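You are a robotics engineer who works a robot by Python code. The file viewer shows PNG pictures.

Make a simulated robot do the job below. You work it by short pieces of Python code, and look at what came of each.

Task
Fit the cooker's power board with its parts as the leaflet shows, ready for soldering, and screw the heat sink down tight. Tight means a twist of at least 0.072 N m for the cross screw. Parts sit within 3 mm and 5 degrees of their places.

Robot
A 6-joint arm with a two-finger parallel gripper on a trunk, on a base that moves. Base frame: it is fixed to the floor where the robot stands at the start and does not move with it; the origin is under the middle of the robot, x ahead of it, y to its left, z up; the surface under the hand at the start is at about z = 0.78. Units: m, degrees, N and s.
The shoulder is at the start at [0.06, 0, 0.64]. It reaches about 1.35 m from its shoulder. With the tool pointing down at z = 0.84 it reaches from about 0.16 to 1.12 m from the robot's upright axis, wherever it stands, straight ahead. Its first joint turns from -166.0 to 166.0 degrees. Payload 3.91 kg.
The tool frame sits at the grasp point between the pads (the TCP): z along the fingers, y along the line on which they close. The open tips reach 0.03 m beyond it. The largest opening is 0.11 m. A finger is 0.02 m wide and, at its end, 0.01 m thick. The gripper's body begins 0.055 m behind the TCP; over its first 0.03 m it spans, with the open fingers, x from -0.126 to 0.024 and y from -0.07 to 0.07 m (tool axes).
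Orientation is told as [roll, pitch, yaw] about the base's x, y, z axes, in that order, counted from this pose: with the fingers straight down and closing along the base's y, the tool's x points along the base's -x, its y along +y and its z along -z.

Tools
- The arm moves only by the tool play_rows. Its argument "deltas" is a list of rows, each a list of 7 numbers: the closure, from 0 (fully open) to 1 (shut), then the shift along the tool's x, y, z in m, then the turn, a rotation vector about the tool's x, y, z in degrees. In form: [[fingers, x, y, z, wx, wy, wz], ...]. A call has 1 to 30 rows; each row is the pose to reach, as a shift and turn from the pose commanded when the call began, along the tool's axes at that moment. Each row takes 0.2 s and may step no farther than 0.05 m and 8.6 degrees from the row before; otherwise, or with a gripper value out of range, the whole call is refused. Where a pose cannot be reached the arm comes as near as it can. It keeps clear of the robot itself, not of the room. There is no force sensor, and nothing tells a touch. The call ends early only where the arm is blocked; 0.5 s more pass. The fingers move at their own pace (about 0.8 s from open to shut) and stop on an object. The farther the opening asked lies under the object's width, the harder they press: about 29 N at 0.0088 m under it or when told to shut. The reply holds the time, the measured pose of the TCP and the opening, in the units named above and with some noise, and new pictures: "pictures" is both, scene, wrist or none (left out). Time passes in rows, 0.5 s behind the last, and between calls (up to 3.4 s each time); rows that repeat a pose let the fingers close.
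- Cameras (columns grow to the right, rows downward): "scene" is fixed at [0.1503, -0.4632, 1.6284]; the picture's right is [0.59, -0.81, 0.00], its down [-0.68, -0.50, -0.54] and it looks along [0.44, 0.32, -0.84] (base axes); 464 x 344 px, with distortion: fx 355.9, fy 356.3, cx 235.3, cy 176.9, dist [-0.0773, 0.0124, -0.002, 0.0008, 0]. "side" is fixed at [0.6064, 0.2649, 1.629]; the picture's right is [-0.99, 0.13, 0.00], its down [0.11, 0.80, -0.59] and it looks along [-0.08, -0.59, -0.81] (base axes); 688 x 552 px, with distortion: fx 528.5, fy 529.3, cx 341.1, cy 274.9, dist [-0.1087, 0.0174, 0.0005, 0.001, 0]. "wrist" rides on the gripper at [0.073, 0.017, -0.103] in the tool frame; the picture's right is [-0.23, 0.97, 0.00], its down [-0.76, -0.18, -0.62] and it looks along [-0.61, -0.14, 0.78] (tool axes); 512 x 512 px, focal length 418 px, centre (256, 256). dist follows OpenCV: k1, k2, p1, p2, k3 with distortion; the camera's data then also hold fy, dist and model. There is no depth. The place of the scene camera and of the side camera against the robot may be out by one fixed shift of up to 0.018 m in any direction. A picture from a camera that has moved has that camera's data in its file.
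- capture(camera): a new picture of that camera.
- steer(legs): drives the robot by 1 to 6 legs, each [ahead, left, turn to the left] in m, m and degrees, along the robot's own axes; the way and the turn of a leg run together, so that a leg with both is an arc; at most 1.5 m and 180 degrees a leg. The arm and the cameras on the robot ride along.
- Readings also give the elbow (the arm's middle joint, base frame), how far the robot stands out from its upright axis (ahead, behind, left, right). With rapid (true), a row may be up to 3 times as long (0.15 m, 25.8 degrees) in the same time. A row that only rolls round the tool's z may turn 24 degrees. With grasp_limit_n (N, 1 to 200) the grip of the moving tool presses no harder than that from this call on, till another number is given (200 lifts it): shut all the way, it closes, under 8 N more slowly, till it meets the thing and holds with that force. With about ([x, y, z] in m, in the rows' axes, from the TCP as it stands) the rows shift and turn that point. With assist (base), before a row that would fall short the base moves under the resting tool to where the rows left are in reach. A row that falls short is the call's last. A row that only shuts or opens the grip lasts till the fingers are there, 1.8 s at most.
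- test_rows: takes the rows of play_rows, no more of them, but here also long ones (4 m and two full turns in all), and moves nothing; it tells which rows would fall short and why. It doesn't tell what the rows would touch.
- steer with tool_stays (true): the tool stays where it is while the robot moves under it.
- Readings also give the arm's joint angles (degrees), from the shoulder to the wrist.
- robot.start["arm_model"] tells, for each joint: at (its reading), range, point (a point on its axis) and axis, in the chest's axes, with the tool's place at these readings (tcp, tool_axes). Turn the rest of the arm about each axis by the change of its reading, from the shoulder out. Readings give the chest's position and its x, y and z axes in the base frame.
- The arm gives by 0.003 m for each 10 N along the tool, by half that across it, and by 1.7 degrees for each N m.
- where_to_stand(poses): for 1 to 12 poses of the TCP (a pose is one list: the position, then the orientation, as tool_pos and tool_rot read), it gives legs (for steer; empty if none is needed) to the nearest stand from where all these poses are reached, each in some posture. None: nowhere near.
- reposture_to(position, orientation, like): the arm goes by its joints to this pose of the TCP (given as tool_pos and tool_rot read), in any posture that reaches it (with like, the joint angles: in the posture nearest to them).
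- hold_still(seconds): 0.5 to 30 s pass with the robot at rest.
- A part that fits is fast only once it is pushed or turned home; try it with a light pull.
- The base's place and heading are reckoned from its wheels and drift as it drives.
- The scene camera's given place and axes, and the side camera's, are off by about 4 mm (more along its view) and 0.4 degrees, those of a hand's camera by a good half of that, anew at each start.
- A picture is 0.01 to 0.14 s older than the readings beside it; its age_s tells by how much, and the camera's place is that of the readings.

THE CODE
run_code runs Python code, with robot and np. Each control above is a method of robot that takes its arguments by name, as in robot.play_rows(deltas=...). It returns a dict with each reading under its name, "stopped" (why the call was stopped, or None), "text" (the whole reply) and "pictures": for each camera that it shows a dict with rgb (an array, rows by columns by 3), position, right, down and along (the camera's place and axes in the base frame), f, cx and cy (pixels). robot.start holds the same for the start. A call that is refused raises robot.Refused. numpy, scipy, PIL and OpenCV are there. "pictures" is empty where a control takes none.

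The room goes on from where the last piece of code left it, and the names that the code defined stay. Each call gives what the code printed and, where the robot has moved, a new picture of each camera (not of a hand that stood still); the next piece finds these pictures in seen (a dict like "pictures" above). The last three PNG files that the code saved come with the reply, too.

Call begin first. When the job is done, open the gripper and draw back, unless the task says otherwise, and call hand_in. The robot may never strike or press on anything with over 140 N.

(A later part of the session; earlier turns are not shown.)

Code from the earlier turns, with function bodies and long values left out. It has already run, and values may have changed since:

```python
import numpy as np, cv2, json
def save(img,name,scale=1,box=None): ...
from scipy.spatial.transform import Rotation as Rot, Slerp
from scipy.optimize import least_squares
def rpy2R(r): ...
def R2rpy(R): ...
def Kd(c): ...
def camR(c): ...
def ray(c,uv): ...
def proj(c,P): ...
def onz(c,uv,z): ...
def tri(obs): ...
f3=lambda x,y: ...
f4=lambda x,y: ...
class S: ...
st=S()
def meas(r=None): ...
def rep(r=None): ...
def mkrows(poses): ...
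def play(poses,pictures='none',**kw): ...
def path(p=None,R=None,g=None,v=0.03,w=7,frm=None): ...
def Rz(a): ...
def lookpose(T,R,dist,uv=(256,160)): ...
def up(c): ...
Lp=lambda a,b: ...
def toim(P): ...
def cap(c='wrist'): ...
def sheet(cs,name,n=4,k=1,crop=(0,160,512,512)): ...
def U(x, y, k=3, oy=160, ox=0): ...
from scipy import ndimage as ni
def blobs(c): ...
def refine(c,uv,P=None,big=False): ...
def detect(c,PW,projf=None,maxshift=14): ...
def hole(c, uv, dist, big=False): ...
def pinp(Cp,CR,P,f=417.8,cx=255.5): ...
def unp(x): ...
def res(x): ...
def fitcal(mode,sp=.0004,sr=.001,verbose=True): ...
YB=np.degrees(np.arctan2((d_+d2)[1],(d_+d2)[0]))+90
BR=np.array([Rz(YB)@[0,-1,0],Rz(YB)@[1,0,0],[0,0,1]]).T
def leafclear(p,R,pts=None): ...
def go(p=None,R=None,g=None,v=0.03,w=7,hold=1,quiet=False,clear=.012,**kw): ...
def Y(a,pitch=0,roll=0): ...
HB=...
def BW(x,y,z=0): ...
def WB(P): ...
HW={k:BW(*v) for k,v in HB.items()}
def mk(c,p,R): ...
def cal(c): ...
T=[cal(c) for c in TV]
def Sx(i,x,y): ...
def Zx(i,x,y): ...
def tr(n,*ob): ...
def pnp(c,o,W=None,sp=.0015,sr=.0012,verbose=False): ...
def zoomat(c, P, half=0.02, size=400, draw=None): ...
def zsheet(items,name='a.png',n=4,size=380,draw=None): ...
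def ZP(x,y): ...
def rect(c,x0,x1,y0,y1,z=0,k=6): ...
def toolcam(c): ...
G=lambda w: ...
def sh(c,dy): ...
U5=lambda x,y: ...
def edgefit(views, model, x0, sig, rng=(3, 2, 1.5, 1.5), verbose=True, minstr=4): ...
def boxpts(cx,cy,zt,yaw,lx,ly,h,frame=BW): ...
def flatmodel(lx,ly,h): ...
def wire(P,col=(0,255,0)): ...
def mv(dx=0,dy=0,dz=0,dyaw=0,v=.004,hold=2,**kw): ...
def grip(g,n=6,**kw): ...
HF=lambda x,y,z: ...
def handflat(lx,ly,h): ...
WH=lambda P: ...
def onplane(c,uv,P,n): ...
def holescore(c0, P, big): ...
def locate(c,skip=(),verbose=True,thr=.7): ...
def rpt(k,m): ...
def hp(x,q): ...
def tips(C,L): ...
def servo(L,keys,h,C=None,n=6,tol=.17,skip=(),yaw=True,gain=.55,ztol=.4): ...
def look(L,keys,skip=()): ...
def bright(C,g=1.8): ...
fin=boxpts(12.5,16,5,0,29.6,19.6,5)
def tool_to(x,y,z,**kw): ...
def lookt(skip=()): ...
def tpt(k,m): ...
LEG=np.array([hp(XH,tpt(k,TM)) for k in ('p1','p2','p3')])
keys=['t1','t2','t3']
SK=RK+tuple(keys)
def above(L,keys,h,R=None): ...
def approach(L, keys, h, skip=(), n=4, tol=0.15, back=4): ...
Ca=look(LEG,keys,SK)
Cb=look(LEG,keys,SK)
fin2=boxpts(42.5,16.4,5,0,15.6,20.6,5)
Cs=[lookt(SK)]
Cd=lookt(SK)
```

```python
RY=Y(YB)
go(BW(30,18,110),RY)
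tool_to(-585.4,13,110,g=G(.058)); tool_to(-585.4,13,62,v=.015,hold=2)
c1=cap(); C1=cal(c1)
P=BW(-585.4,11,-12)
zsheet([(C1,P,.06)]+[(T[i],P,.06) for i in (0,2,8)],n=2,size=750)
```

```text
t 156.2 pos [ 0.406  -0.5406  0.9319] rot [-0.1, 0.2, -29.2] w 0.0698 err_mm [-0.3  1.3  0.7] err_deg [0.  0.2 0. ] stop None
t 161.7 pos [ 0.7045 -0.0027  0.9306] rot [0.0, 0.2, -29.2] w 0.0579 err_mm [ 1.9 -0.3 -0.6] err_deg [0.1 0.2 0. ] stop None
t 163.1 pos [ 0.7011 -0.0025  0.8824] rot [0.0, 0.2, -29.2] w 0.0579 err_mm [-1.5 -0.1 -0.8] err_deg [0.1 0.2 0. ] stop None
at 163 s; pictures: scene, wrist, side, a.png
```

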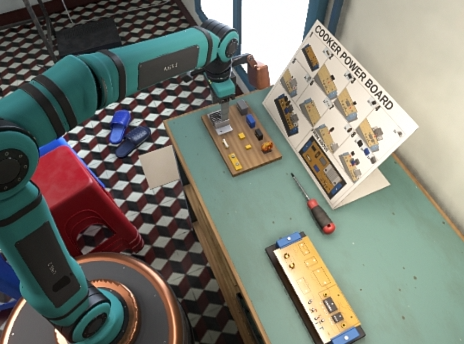

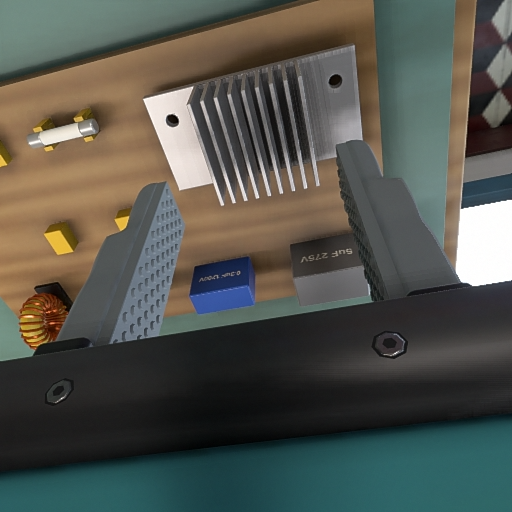

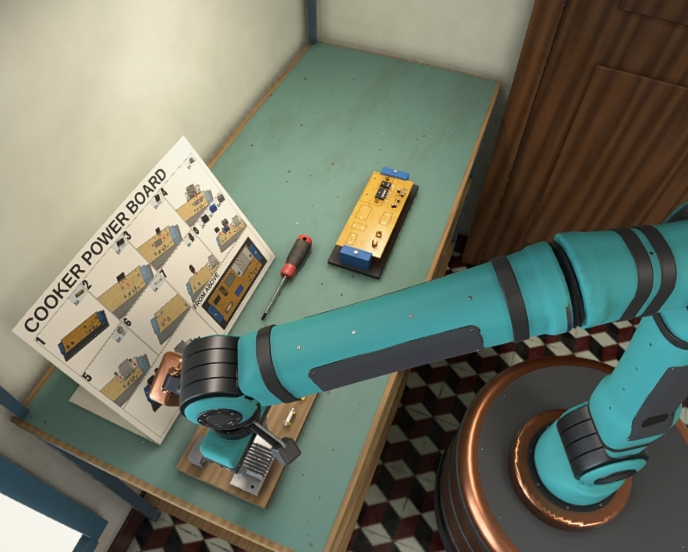

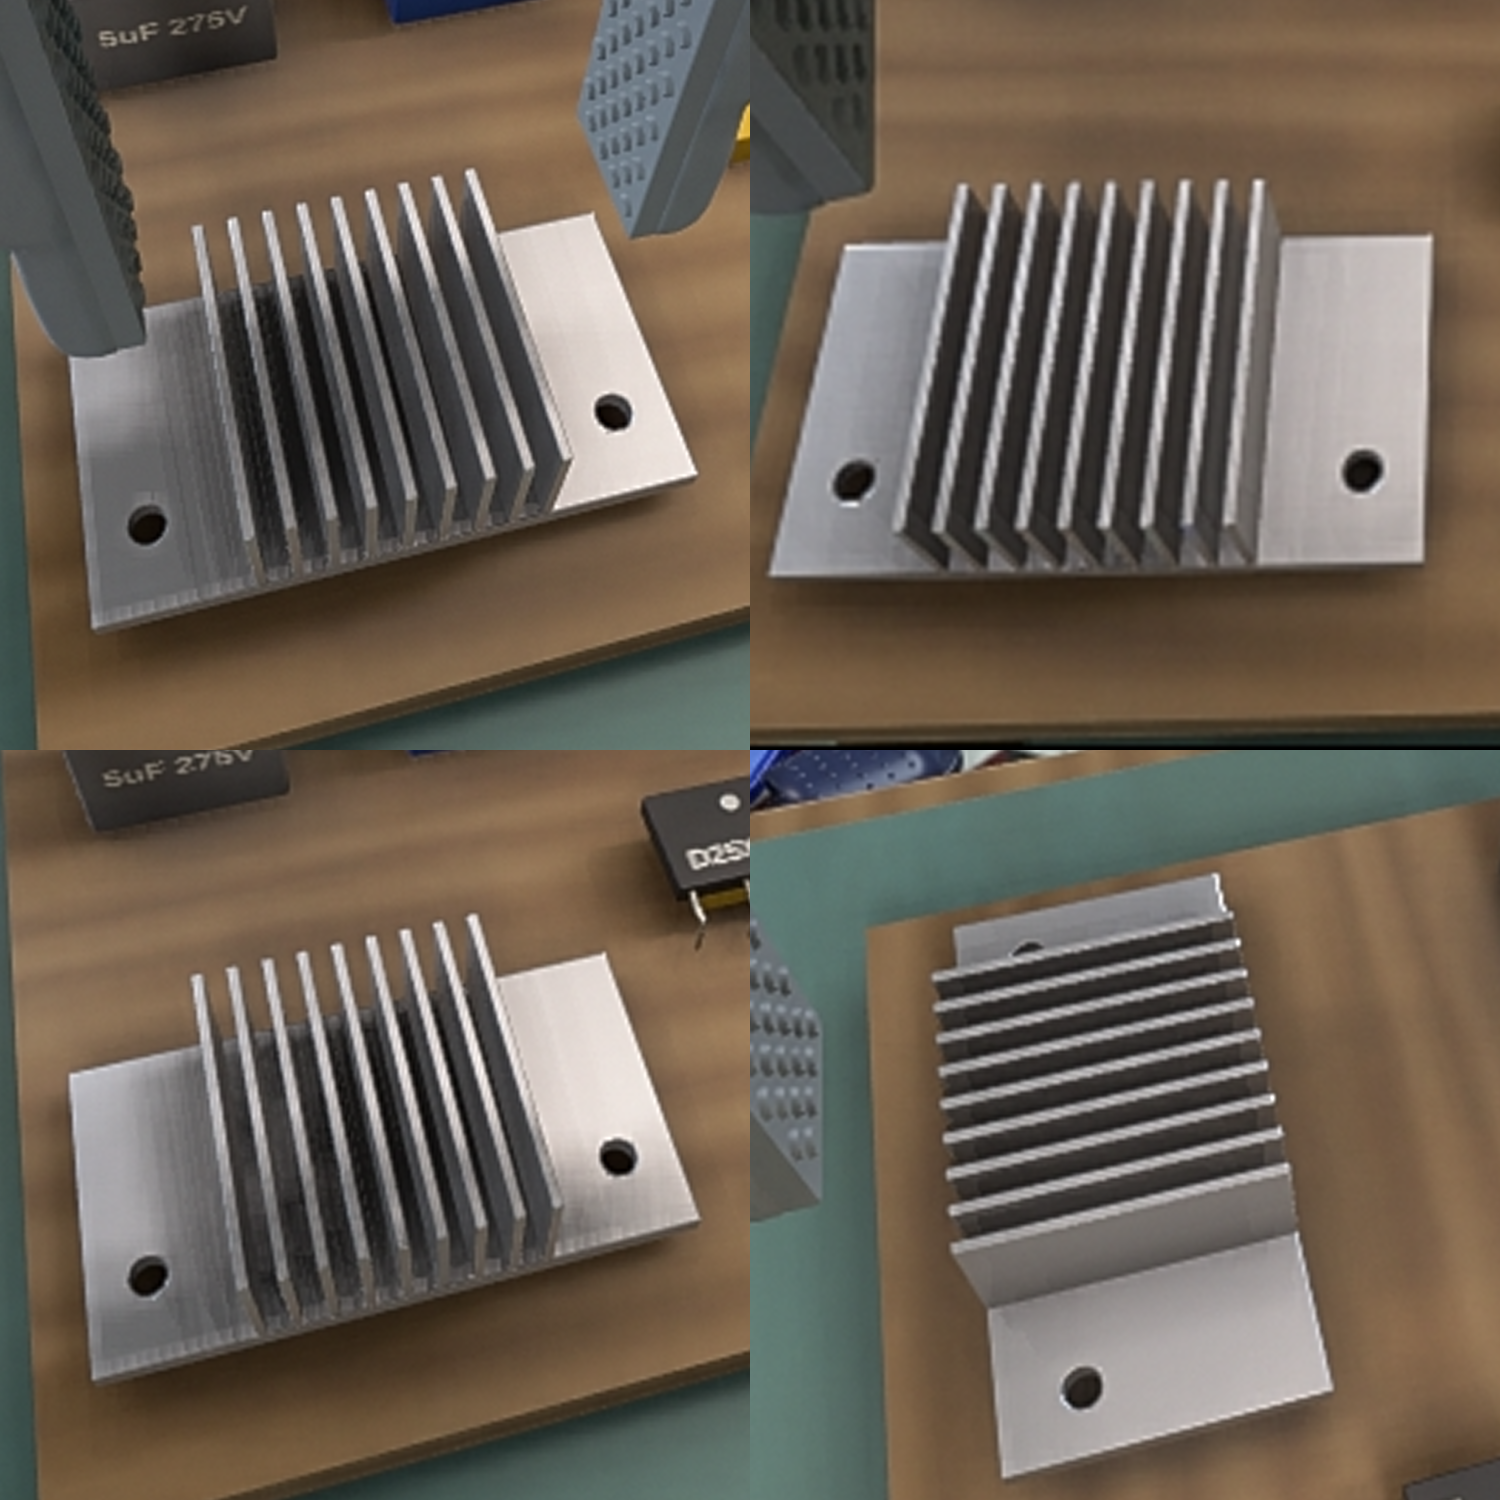

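```python
K=[dict(hL=(147,525),hR=(613,412),FL=(93,625),FR=(699,473),BR=(593,212),fBL=(192,226),fBR=(476,168),fFR=(573,459),fFL=(243,540)),
dict(hL=(854,482),hR=(1363,471),FL=(768,574),FR=(1424,562),BR=(1433,234),BL=(845,243),fBL=(957,184),fBR=(1264,179),fFL=(893,528),fFR=(1235,521)),
dict(hL=(148,1275),hR=(619,1157),FL=(92,1378),FR=(700,1218),BR=(605,953),BL=(69,1075),fBL=(191,976),fBR=(478,913),fFR=(563,1204),fFL=(238,1289)),
dict(hR=(1082,1388),FR=(1002,1478),BR=(1333,1389),BL=(1219,873),FL=(953,928),fFR=(952,1253),fBR=(1289,1171),fFL=(932,973),fBL=(1232,911))]
KO=[[(k,)+ZP(*v) for k,v in d.items()] for d in K]
def spt(k,m):
    w,d,hy,fwid,fh=m[:5]
    sx=1 if k[-1]=='R' else -1
    if k[0]=='h': return np.array([36*sx,hy,0])
    sy=1 if 'B' in k else -1
    if k[0]=='f': return np.array([fwid/2*sx,d/2*sy,fh])
    return np.array([w/2*sx,d/2*sy,0])
def f(x):
    r=[]
    for i,ob in enumerate(KO):
        for k,c,uv in ob: r.append((proj(c,BW(*(Rz(x[5])@spt(k,x[:5])+x[6+3*i:9+3*i])))-uv)/.25)
    X=x[6:].reshape(-1,3)
    return np.r_[np.ravel(r),(X-X.mean(0)).ravel()/.8]
so=least_squares(f,np.r_[90,46,-11,42,24,0,np.tile([-585,11,-18],4)]); print(so.x[:6],so.x[6:].reshape(-1,3),so.fun.std()); SM=so.x[:5]
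rel=so.x[6:9]-WB(C1['p']); print(rel)
```

```text
[ 89.9043  45.7173 -11.1213  43.8698  22.9001  -0.0201] [[-586.4601    9.5304  -16.3354]
 [-586.7987    9.7062  -16.5344]
 [-585.9021   10.0365  -16.858 ]
 [-586.6003   10.2662  -17.6211]] 1.0763422232934265
[ -1.4426  -2.8469 -77.9354]
at 163 s; pictures: none, as the robot has not moved
```

```python
mv(-1.2,-.8,-20,v=.008); mv(0,0,-23,v=.005); c4=cap()
grip(G(.034),8,grasp_limit_n=25); c5=cap()
mv(0,0,8,v=.002); c5b=cap(); mv(0,0,17); mv(0,-10,40,v=.015); c6=cap()
zsheet([(toolcam(c),HF(0,-3,-30),.058) for c in (c4,c5,c5b,c6)],n=2,size=750)
```

```text
t 164.2 pos [ 0.7025 -0.0026  0.8644] rot [0.0, 0.2, -29.2] w 0.0579 err_mm [ 0.1 -1.6  1.2] err_deg [0.1 0.2 0. ] stop None
t 165.6 pos [ 0.702  -0.0002  0.8415] rot [0.0, 0.2, -29.2] w 0.0579 err_mm [-0.4  0.8  1.3] err_deg [0.1 0.2 0. ] stop None
t 168.0 pos [0.702  0.0001 0.8412] rot [-0.1, 0.2, -29.2] w 0.0432 err_mm [-0.4  1.1  1. ] err_deg [0.  0.2 0. ] stop None
t 169.3 pos [ 0.7009 -0.0005  0.848 ] rot [-0.1, 0.3, -29.2] w 0.0432 err_mm [-1.5  0.5 -0.2] err_deg [0.1 0.3 0. ] stop None
t 170.8 pos [ 0.7016 -0.0006  0.8657] rot [-0.1, 0.3, -29.2] w 0.0432 err_mm [-0.8  0.4  0.5] err_deg [0.1 0.3 0. ] stop None
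t 172.1 pos [0.6932 0.0046 0.9055] rot [-0.1, 0.3, -29.2] w 0.0432 err_mm [-0.5  0.7  0.3] err_deg [0.1 0.3 0. ] stop None
at 172 s; pictures: scene, wrist, side, a.png
```

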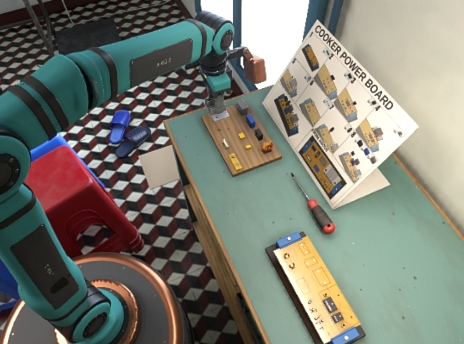

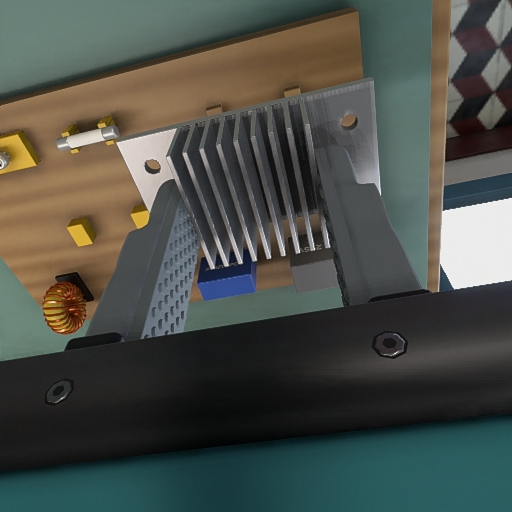

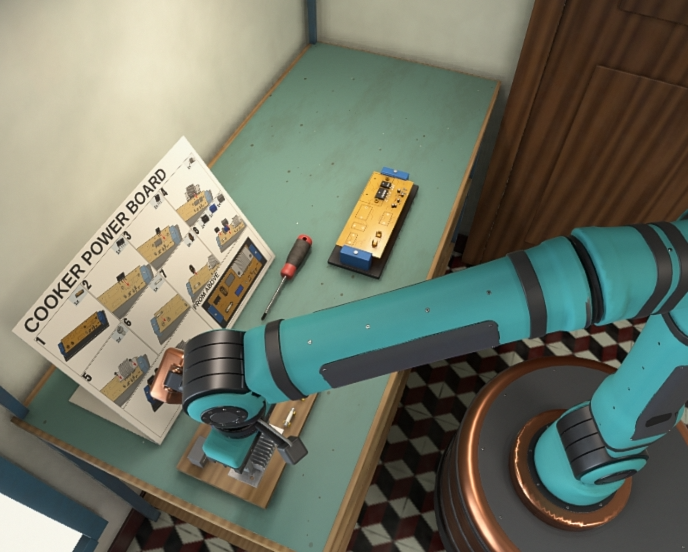

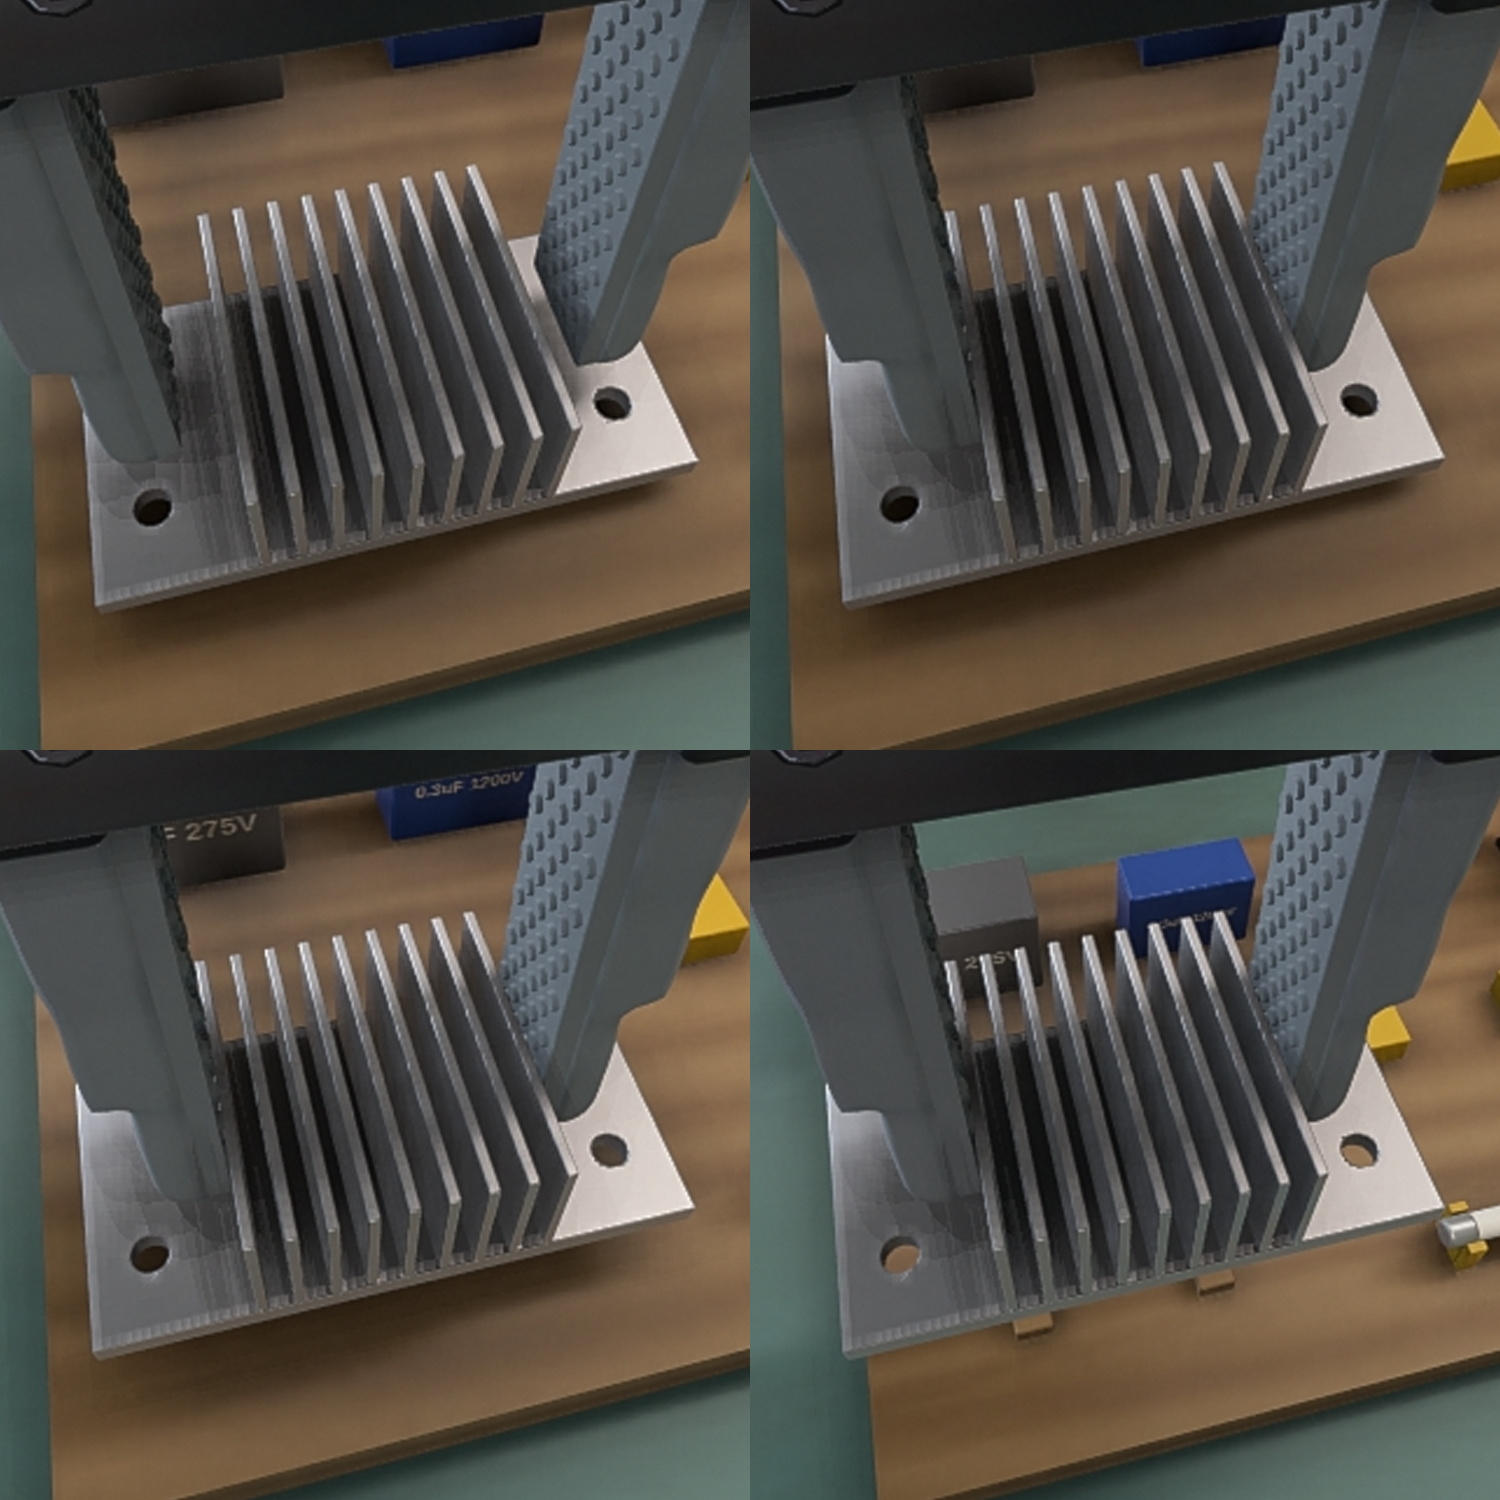

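```python
ob=[(k,)+ZP(*v) for k,v in dict(hL=(150,1254),hR=(609,1150),FL=(93,1351),FR=(695,1205),fBR=(475,912),fFR=(578,1172),fFL=(241,1248)).items()]
f=lambda x: np.r_[np.ravel([proj(c,hp(x,spt(k,SM)))-uv for k,c,uv in ob])/.3,x[3]/.5,x[4]/.3,x[5]/.5]
so=least_squares(f,[0,-2,-35,0,0,0]); XH=so.x; print(XH,so.fun[:-3].std()*.3)
def circ(fr,cx,cy,z,r,a0=0,a1=360,n=36): return np.array([fr(cx+r*np.cos(a),cy+r*np.sin(a),z) for a in np.radians(np.linspace(a0,a1,n+1))])
fr=lambda x,y,z:hp(XH,[x,y,z])
dr=[(circ(fr,sx*36,SM[2],0,2.5),(0,255,0)) for sx in (-1,1)]+wire(boxpts(0,0,0,0,SM[0],SM[1],3,frame=fr))
zsheet([(toolcam(c),fr(*q),.009) for c in (c5b,c6) for q in ((-36,-11,0),(36,-11,0),(-42,-20,0),(42,-20,0))],n=4,size=380,draw=dr)
def padfit(c0,P,r0=2.0):
    # centre of a white ring from its outer edge, leaving out the side where a leg crosses it
    ch=cv2.GaussianBlur(c0['rgb'][...,2].astype(np.float32),(0,0),.5); ctr=np.zeros(2)
    ang=np.radians(np.arange(135,406,10)); rr=np.arange(1.2,3.0,.05)
    for it in range(3):
        Q=np.stack([ctr[0]+np.outer(np.cos(ang),rr),ctr[1]+np.outer(np.sin(ang),rr),np.zeros((len(ang),len(rr)))],-1)
        uv=pinp(c0['position'],camR(c0),P+Q.reshape(-1,3)@BR.T/1000)
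        v=ni.map_coordinates(ch,[uv[:,1],uv[:,0]],order=1).reshape(len(ang),-1)
        g=v[:,:-6]-v[:,6:]; j=g.argmax(1); gm=g.max(1); rm=rr[3:-3]
        w=np.clip(g-.6*gm[:,None],0,None)*(abs(rm[None]-rm[j][:,None])<.4)+1e-9; re=(w*rm).sum(1)/w.sum(1)
        ok=gm>max(8,.3*np.median(gm))
        if ok.sum()<20: return None
        pts=ctr+np.c_[np.cos(ang),np.sin(ang)][ok]*re[ok,None]
        so=least_squares(lambda x:np.hypot(*(pts-x[:2]).T)-x[2],np.r_[ctr,r0],loss='soft_l1',f_scale=.05); ctr=so.x[:2]
    if so.fun.std()>.12 or abs(so.x[2]-r0)>.25: return None
    return ctr,so.x[2]
for k in SK: print(k,padfit(Cd,HW[k]))
```

```text
[ -0.1071  -1.0868 -37.0447  -0.2949  -0.0601  -0.0412] 0.4018373757659022
r1 (array([-0.0113, -0.0337]), np.float64(1.9979785663721636))
r2 (array([-0.0228, -0.0396]), np.float64(2.009917887629799))
r3 (array([-0.0251, -0.0028]), np.float64(1.9998898639125322))
r4 (array([-0.0142, -0.0358]), np.float64(2.012086174820457))
t1 (array([-0.0166, -0.0709]), np.float64(1.9757167059329885))
t2 (array([ 0.0097, -0.0468]), np.float64(2.0179777263670835))
t3 (array([-0.04  , -0.0572]), np.float64(1.9790561375934002))
at 172 s; pictures: a.png
```

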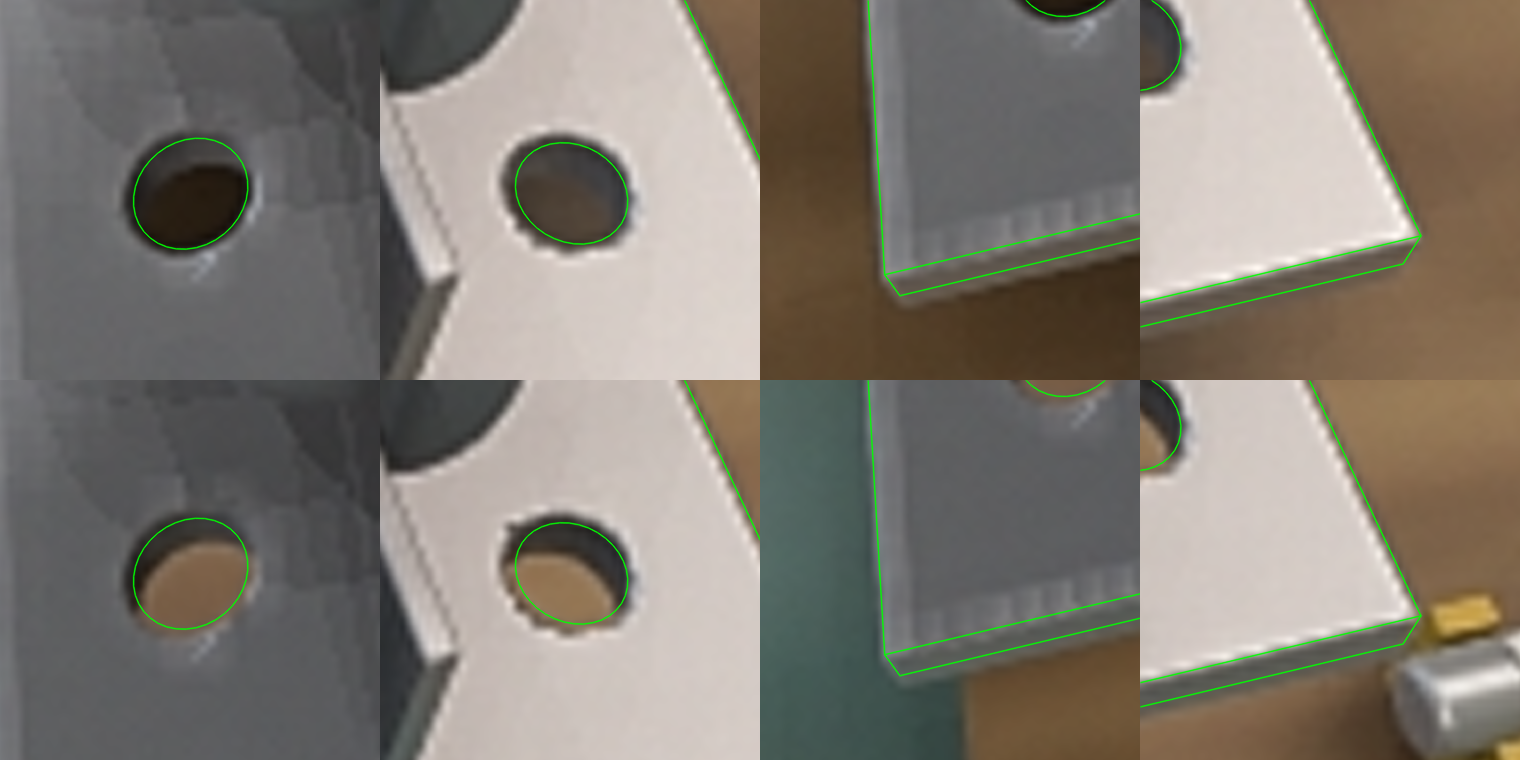

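```python
FILLED=set(SK); GONE=set()
def locate(c,skip=(),verbose=True,thr=.62):
    c0=cal(c); ks=[]
    for k in HW:
        uv=proj(c0,HW[k])
        if k not in skip and k not in GONE and 7<uv[0]<504 and 7<uv[1]<358-uv[0]*.14: ks.append(k)
    for it in range(2):
        Ss={k:holescore(c0,HW[k],k[0]=='h') for k in ks}
        tot=sum(np.clip(ni.maximum_filter(v,7)-.4,0,None) for v in Ss.values()); tot=ni.gaussian_filter(tot,2)
        j=np.unravel_index(tot.argmax(),tot.shape); m=tot.shape[0]//2; o={}
        yy,xx=np.mgrid[:tot.shape[0],:tot.shape[1]]; near=np.hypot(yy-j[0],xx-j[1])<(8 if it==0 else 5)
        for k,v in Ss.items():
            i=np.unravel_index(np.where(near,v,-1).argmax(),v.shape)
            Q=HW[k]+BR@np.array([i[1]-m,i[0]-m,0])/8000
            if k in FILLED:
                if v[i]>.4:
                    u=padfit(c0,Q)
                    if u is not None and np.linalg.norm(u[0])<.7: o[k]=proj(c0,Q+BR@np.r_[u[0],0]/1000)
            elif v[i]>thr:
                q=proj(c0,Q)
                u,_=hole(c,q,np.linalg.norm(HW[k]-c0['position']),k[0]=='h')
                if u is not None and np.linalg.norm(u-q)<.8: o[k]=u if k[0]!='h' else q
        if len(o)<2: print('too few holes',list(o)); return None
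        c0=pnp(c,o)
        e={k:np.linalg.norm(proj(c0,HW[k])-o[k]) for k in o}
        o={k:v for k,v in o.items() if e[k]<.5}
        c0=pnp(c,o)
    c0['o']=o
    if verbose:
        print('holes',' '.join(o),'rms %.2f'%c0['rms'],'| tool',np.round(WB(c0['p']),2),'act-cmd',np.round(WB(c0['p'])-WB(c['cp']),2),'rot',np.round(Rot.from_matrix(BR.T@c0['R']@c['cR'].T@BR).as_rotvec(degrees=True),2))
    return c0
LEG=np.array([fr(-36,SM[2],0),fr(35.8,SM[2],0)]); keys=[(-10.5,19,9),(61.5,19,9)]
go(st.p+[0,0,.04],v=.02)
p=above(LEG,keys,16); go([p[0],p[1],.945],v=.025); go(p,v=.012,hold=2)
C=locate(cap()); print(tips(C,LEG))
save(up(C),'a.png',3,(0,160,512,512))
cs=cap('side'); u=proj(cs,BW(25,30,10)).astype(int); save(cs['rgb'],'b.png',10,(u[0]-40,u[1]-40,u[0]+40,u[1]+40))
```

```text
t 173.0 pos [0.6945 0.004  0.9433] rot [-0.1, 0.3, -29.2] w 0.0432 err_mm [ 0.8  0.1 -1.9] err_deg [0.1 0.3 0. ] stop None
t 179.0 pos [ 0.4176 -0.5454  0.9453] rot [0.0, -0.1, -29.3] w 0.0432 err_mm [-2.3 -0.8  0.3] err_deg [-0.  -0.1 -0.1] stop None
t 180.9 pos [ 0.4187 -0.5436  0.8829] rot [0.0, -0.1, -29.3] w 0.0432 err_mm [-1.2  1.  -0.3] err_deg [-0.  -0.1 -0.1] stop None
holes g1 g2 r1 r2 r3 r4 t1 t2 t3 rms 0.04 | tool [25.63 29.68 61.8 ] act-cmd [-0.09 -1.53 -0.18] rot [ 0.06 -0.02  0.01]
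[[-10.4758  17.525   24.7546]
 [ 61.3242  17.4888  24.8522]]
at 181 s; pictures: scene, wrist, side, a.png, b.png
```

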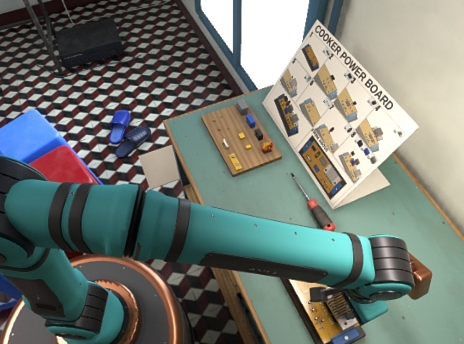

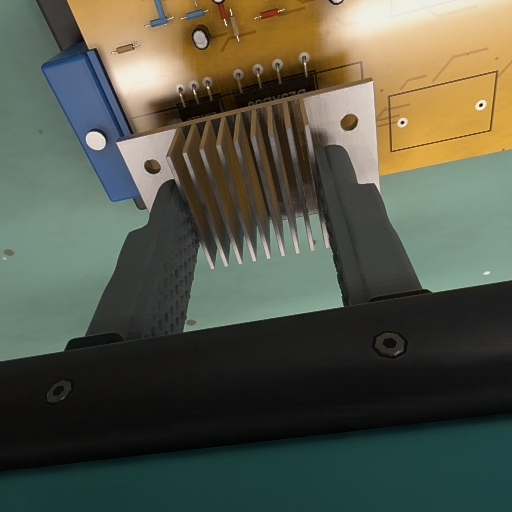

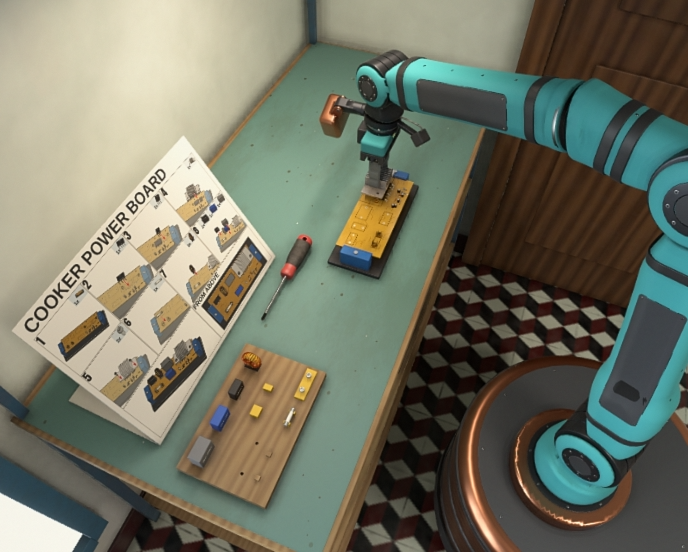

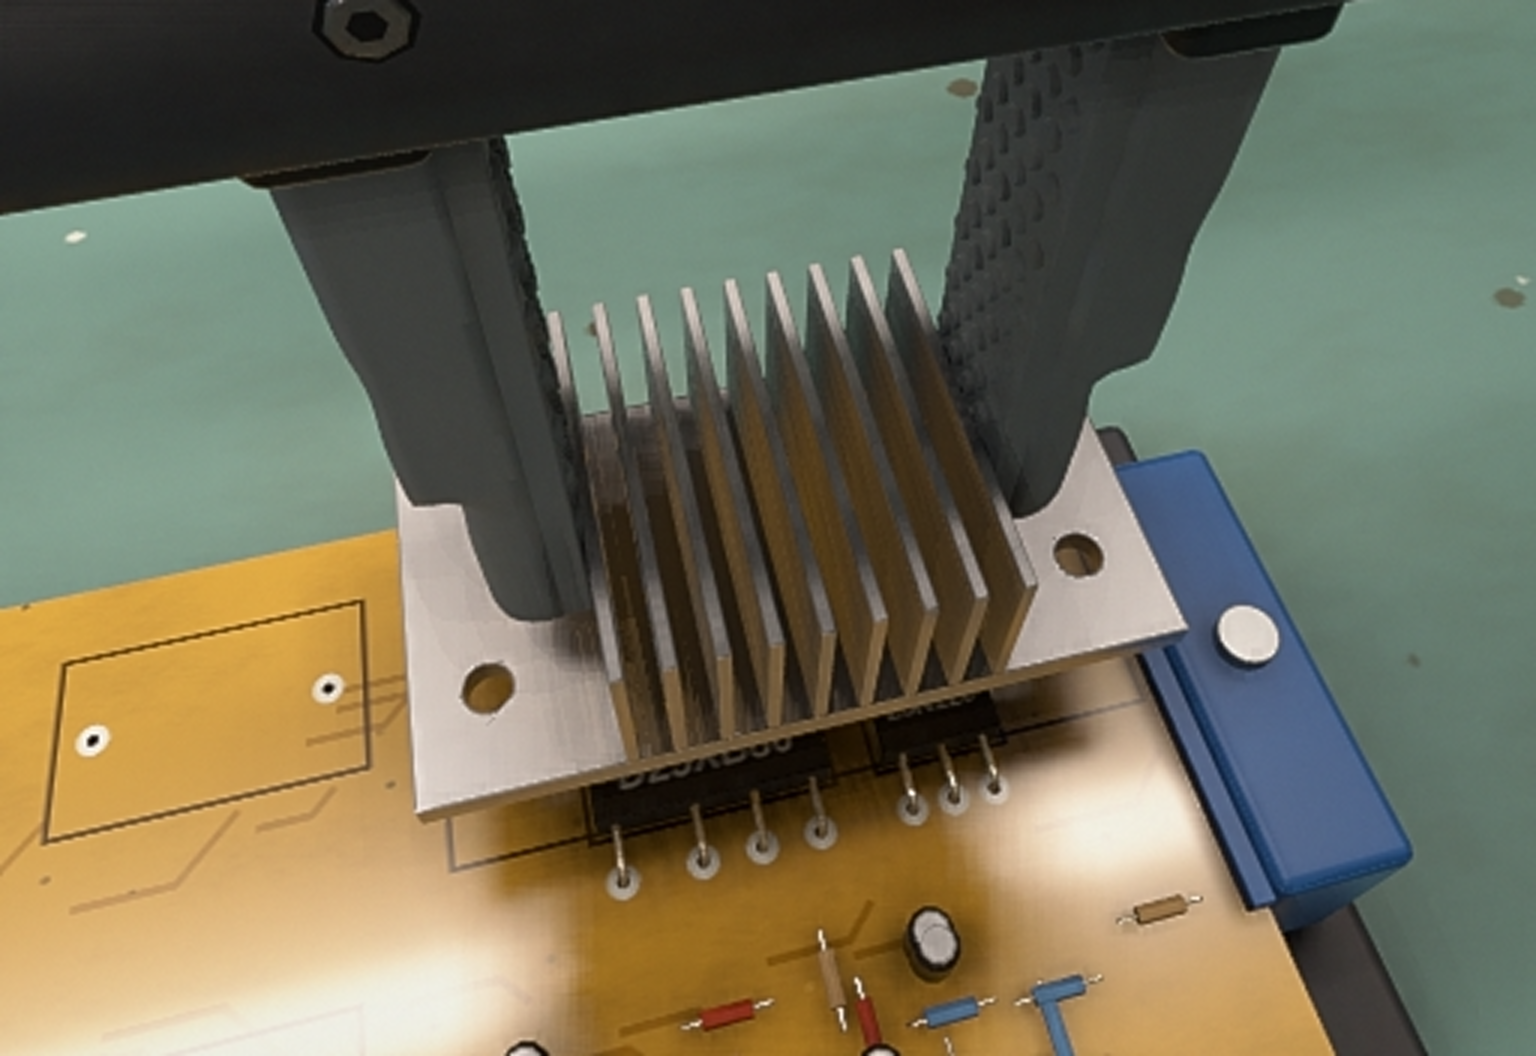

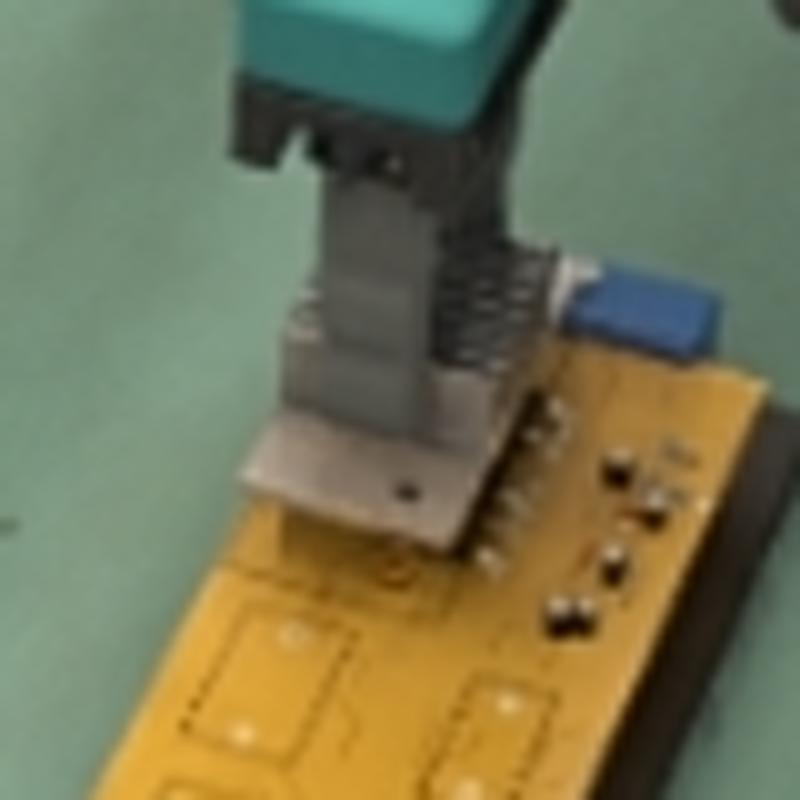

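```python
C=servo(LEG,keys,10,C,n=8,tol=.2,gain=.7,ztol=.8)
def descend(L,keys,hend,step=1.0,lim=2.6,skip=(),corr=.5,nmax=20,tol=.2):
    H=np.array([list(HB[k])+[0] for k in keys]) if isinstance(keys[0],str) else np.array(keys,float)
    Cs=[]; e=np.zeros(3)
    for i in range(nmax):
        mv(e[0],e[1],-step,quiet=True); C=look(L,keys,skip); Cs.append(C)
        t=(tips(C,L)-H).mean(0)
        if C['d'][2]>lim or t[2]<hend: break
        # steer only while the command is not already wound up
        e=np.where((np.abs(t)>tol)&(np.abs(t-C['d']-corr*t)<1.0),-corr*t,0)
    return Cs
Cs=descend(LEG,keys,.3,step=1.2)
zsheet([(toolcam(C),HF(0,-10,-30),.055) for C in (Cs[0],Cs[-1])],n=2,size=750)
```

```text
tip error [-0.08 -1.49  5.8 ] yaw -0.03 | n 9 rms 0.04 act-cmd [0. 0. 0.]
  tip error [0.38 0.36 0.31] yaw -0.04 | n 9 rms 0.04 act-cmd [ 0.31 -1.17  0.12]
  tip error [-0.15 -0.3   0.62] yaw -0.03 | n 9 rms 0.04 act-cmd [ 0.06 -1.58  0.66]
  tip error [-0.23  0.02 -0.2 ] yaw -0.01 | n 9 rms 0.03 act-cmd [-0.14 -1.47  0.27]
  tip error [-0.32  0.25  0.04] yaw -0.01 | n 9 rms 0.05 act-cmd [-0.38 -1.23  0.37]
  tip error [0.47 0.09 0.33] yaw -0.01 | n 9 rms 0.05 act-cmd [ 0.18 -1.21  0.68]
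  tip error [0.5  0.09 0.31] yaw -0.02 | n 9 rms 0.05 act-cmd [ 0.54 -1.14  0.9 ]
  tip error [-0.72  0.16 -0.94] yaw -0.03 | n 9 rms 0.06 act-cmd [-0.33 -1.01 -0.13]
  tip error [ 0.08 -0.09  0.29] yaw -0.04 | n 9 rms 0.04 act-cmd [-0.04 -1.15  0.44]
  tips at [-0.08  0.4   9.7 ] | n 9 rms 0.03 act-cmd [-0.19 -0.66  1.05] w 0.0432
  tips at [0.56 0.52 8.14] | n 9 rms 0.06 act-cmd [ 0.44 -0.34  0.69] w 0.0432
  tips at [0.07 0.29 6.89] | n 9 rms 0.05 act-cmd [ 0.24 -0.32  0.64] w 0.0432
  tips at [-0.09  0.51  6.11] | n 9 rms 0.07 act-cmd [0.07 0.05 1.06] w 0.0432
  tips at [ 0.21 -0.13  4.79] | n 9 rms 0.05 act-cmd [ 0.37 -0.33  0.94] w 0.0432
  tips at [-0.33 -0.66  3.91] | n 9 rms 0.06 act-cmd [-0.07 -0.86  1.26] w 0.0432
  tips at [-0.39 -0.05  1.41] | n 9 rms 0.05 act-cmd [-0.28 -0.55 -0.06] w 0.0432
  tips at [ 0.42 -0.23  0.66] | n 9 rms 0.06 act-cmd [ 0.34 -0.77  0.41] w 0.0432
  tips at [-0.14 -0.66 -0.22] | n 9 rms 0.06 act-cmd [-0.05 -1.32  0.73] w 0.0432
at 193 s; pictures: scene, wrist, side, a.png
```

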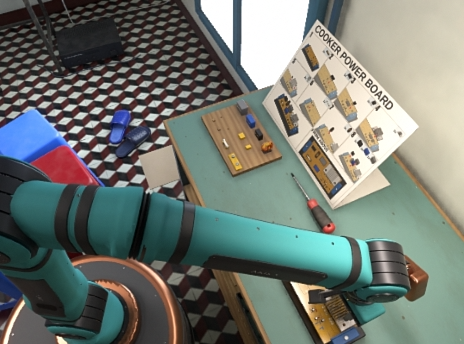

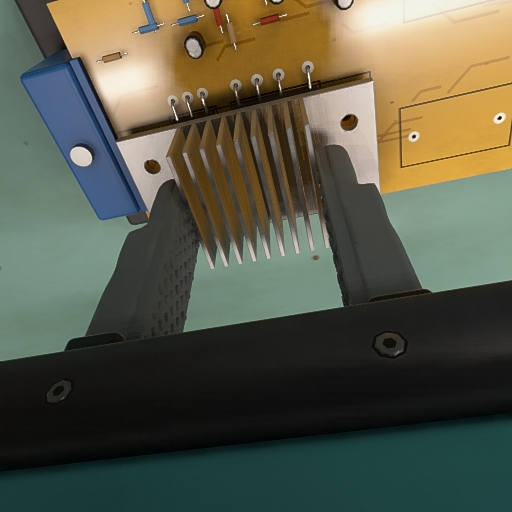

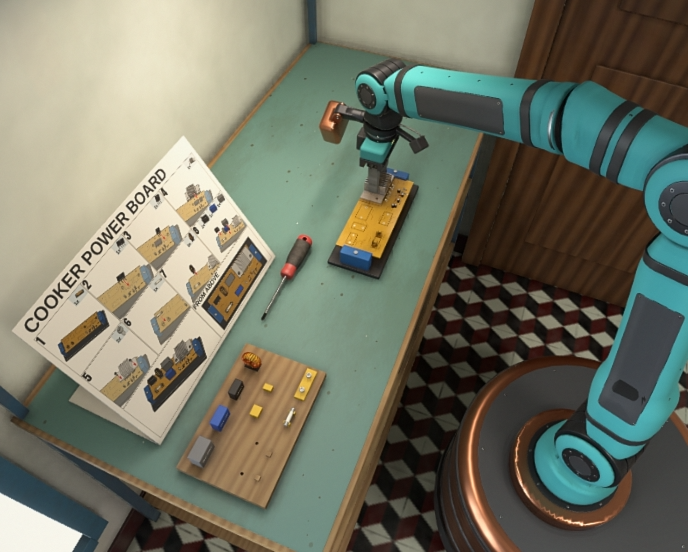

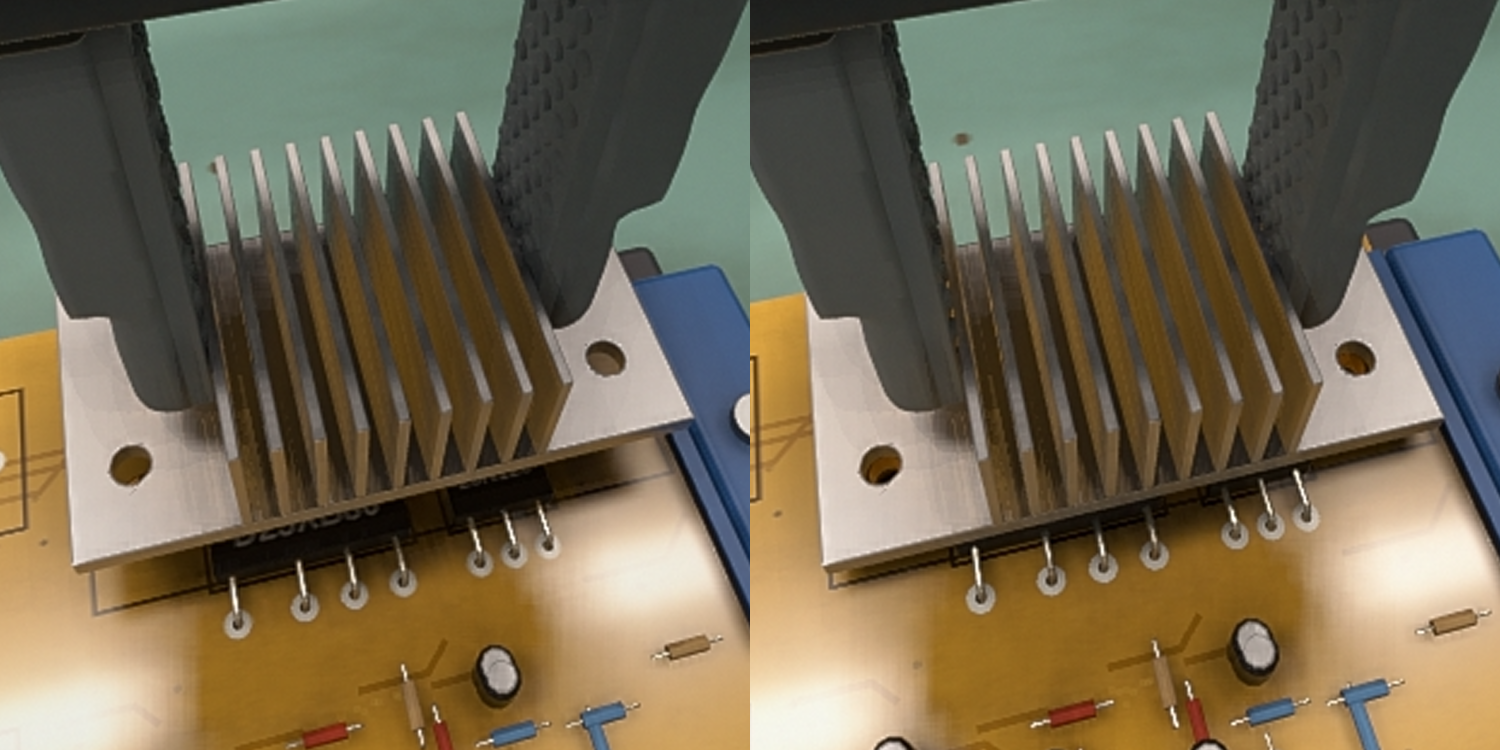

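```python
mv(0.05,.3,0,quiet=True); C=look(LEG,keys)
for i in range(5):
    mv(0,0,-1,quiet=True); C=look(LEG,keys)
    if C['d'][2]>3.5: break
zsheet([(bright(C,1.3),BW(x_,19,9),.012) for x_ in (-10.5,61.5)]+[(C,BW(25,19,9),.055)],n=3,size=500)
```

```text
tips at [-0.24 -0.39 -0.16] | n 9 rms 0.06 act-cmd [-0.21 -1.3   0.78] w 0.0432
  tips at [-0.15 -0.36 -0.24] | n 9 rms 0.05 act-cmd [-0.09 -1.27  1.69] w 0.0432
  tips at [-0.25 -0.31 -0.21] | n 9 rms 0.06 act-cmd [-0.22 -1.22  2.72] w 0.0432
  tips at [-0.19 -0.17 -0.24] | n 9 rms 0.05 act-cmd [-0.16 -1.08  3.69] w 0.0432
at 196 s; pictures: scene, wrist, side, a.png
```

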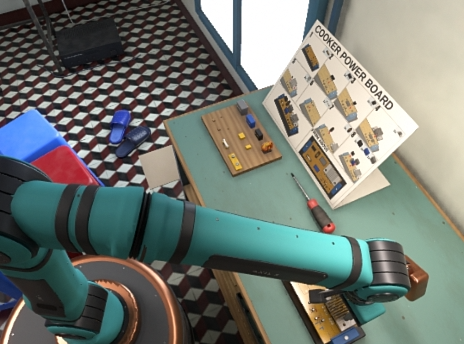

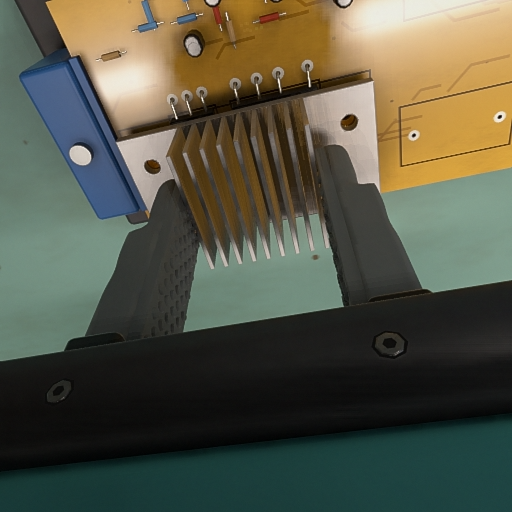

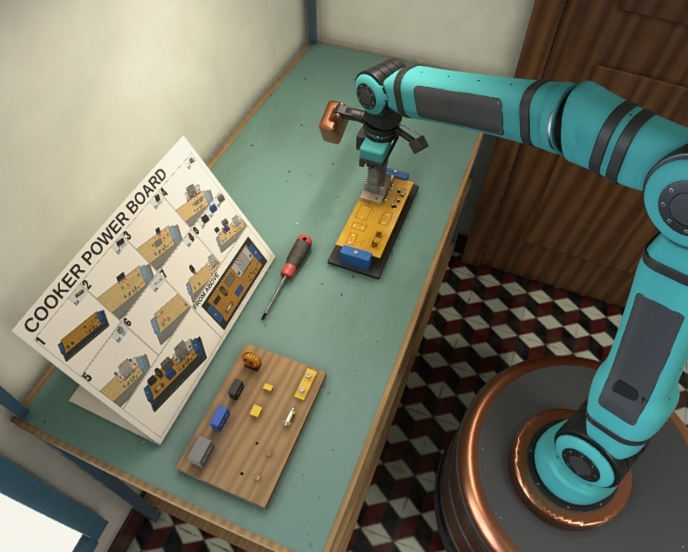

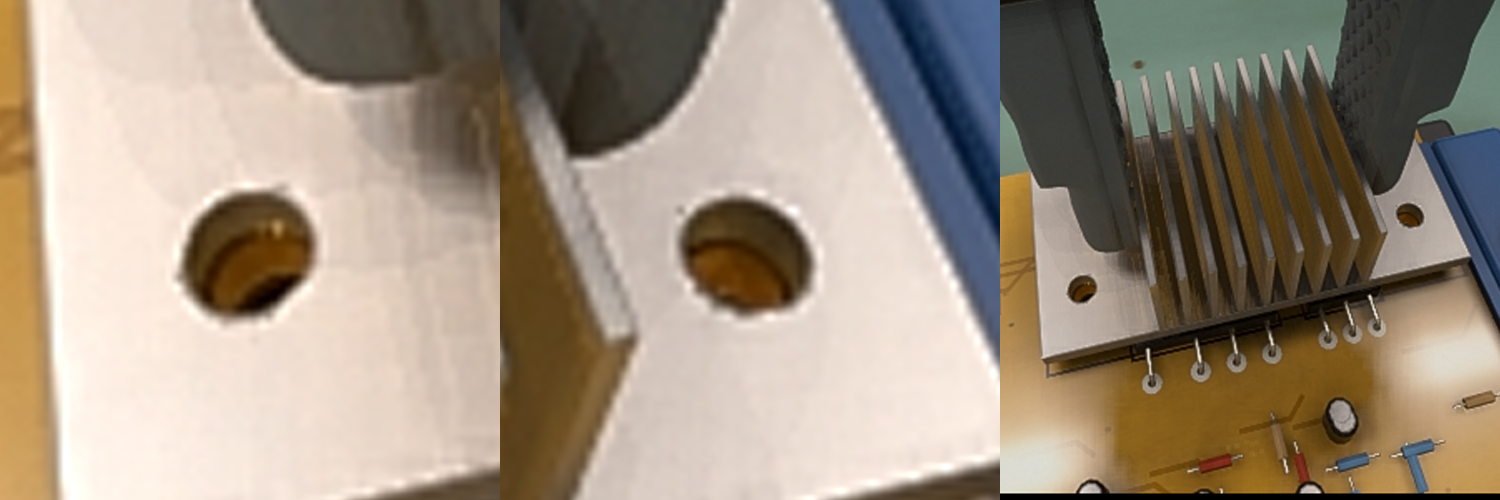

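```python
mv(0,-.3,-2,quiet=True); C=look(LEG,keys)
mv(0,-.4,4.6,quiet=True); C=look(LEG,keys)
grip(G(.056),7)
mv(0,0,30,v=.006); go(BW(25,30,85),g=G(.11),hold=3); Cd=lookt()
GONE|={'h1','h2'}
dr=[(circ(BW,x_,19,8.8,2.9),(0,255,0)) for x_ in (-10.5,61.5)]+wire(boxpts(25.5,30,8.8,0,90,46,4))
zsheet([(Cd,BW(25,25,9),.06)],name='a.png',n=1,size=1100,draw=dr)
```

```text
tips at [-0.24 -0.2  -0.32] | n 9 rms 0.05 act-cmd [-0.17 -0.8   5.61] w 0.0432
  tips at [ 0.04 -0.64 -0.35] | n 9 rms 0.05 act-cmd [ 0.1  -0.89  1.  ] w 0.0432
t 199.6 pos [ 0.4204 -0.5437  0.8661] rot [0.0, -0.1, -29.3] w 0.0562 err_mm [0.3 0.9 0.2] err_deg [-0.  -0.1 -0.1] stop None
t 201.1 pos [ 0.4207 -0.5433  0.8967] rot [0.0, -0.1, -29.3] w 0.0562 err_mm [0.6 1.3 0.8] err_deg [-0.  -0.1 -0.1] stop None
t 202.0 pos [ 0.4191 -0.5419  0.9073] rot [0.1, 0.2, -29.1] w 0.1099 err_mm [-0.1  1.5  1.1] err_deg [0.2 0.1 0.1] stop None
  tool [24.34 29.76 85.76] | n 9 rms 0.05 act-cmd [-0.66 -0.24  0.76] w 0.1099
at 202 s; pictures: scene, wrist, side, a.png
```

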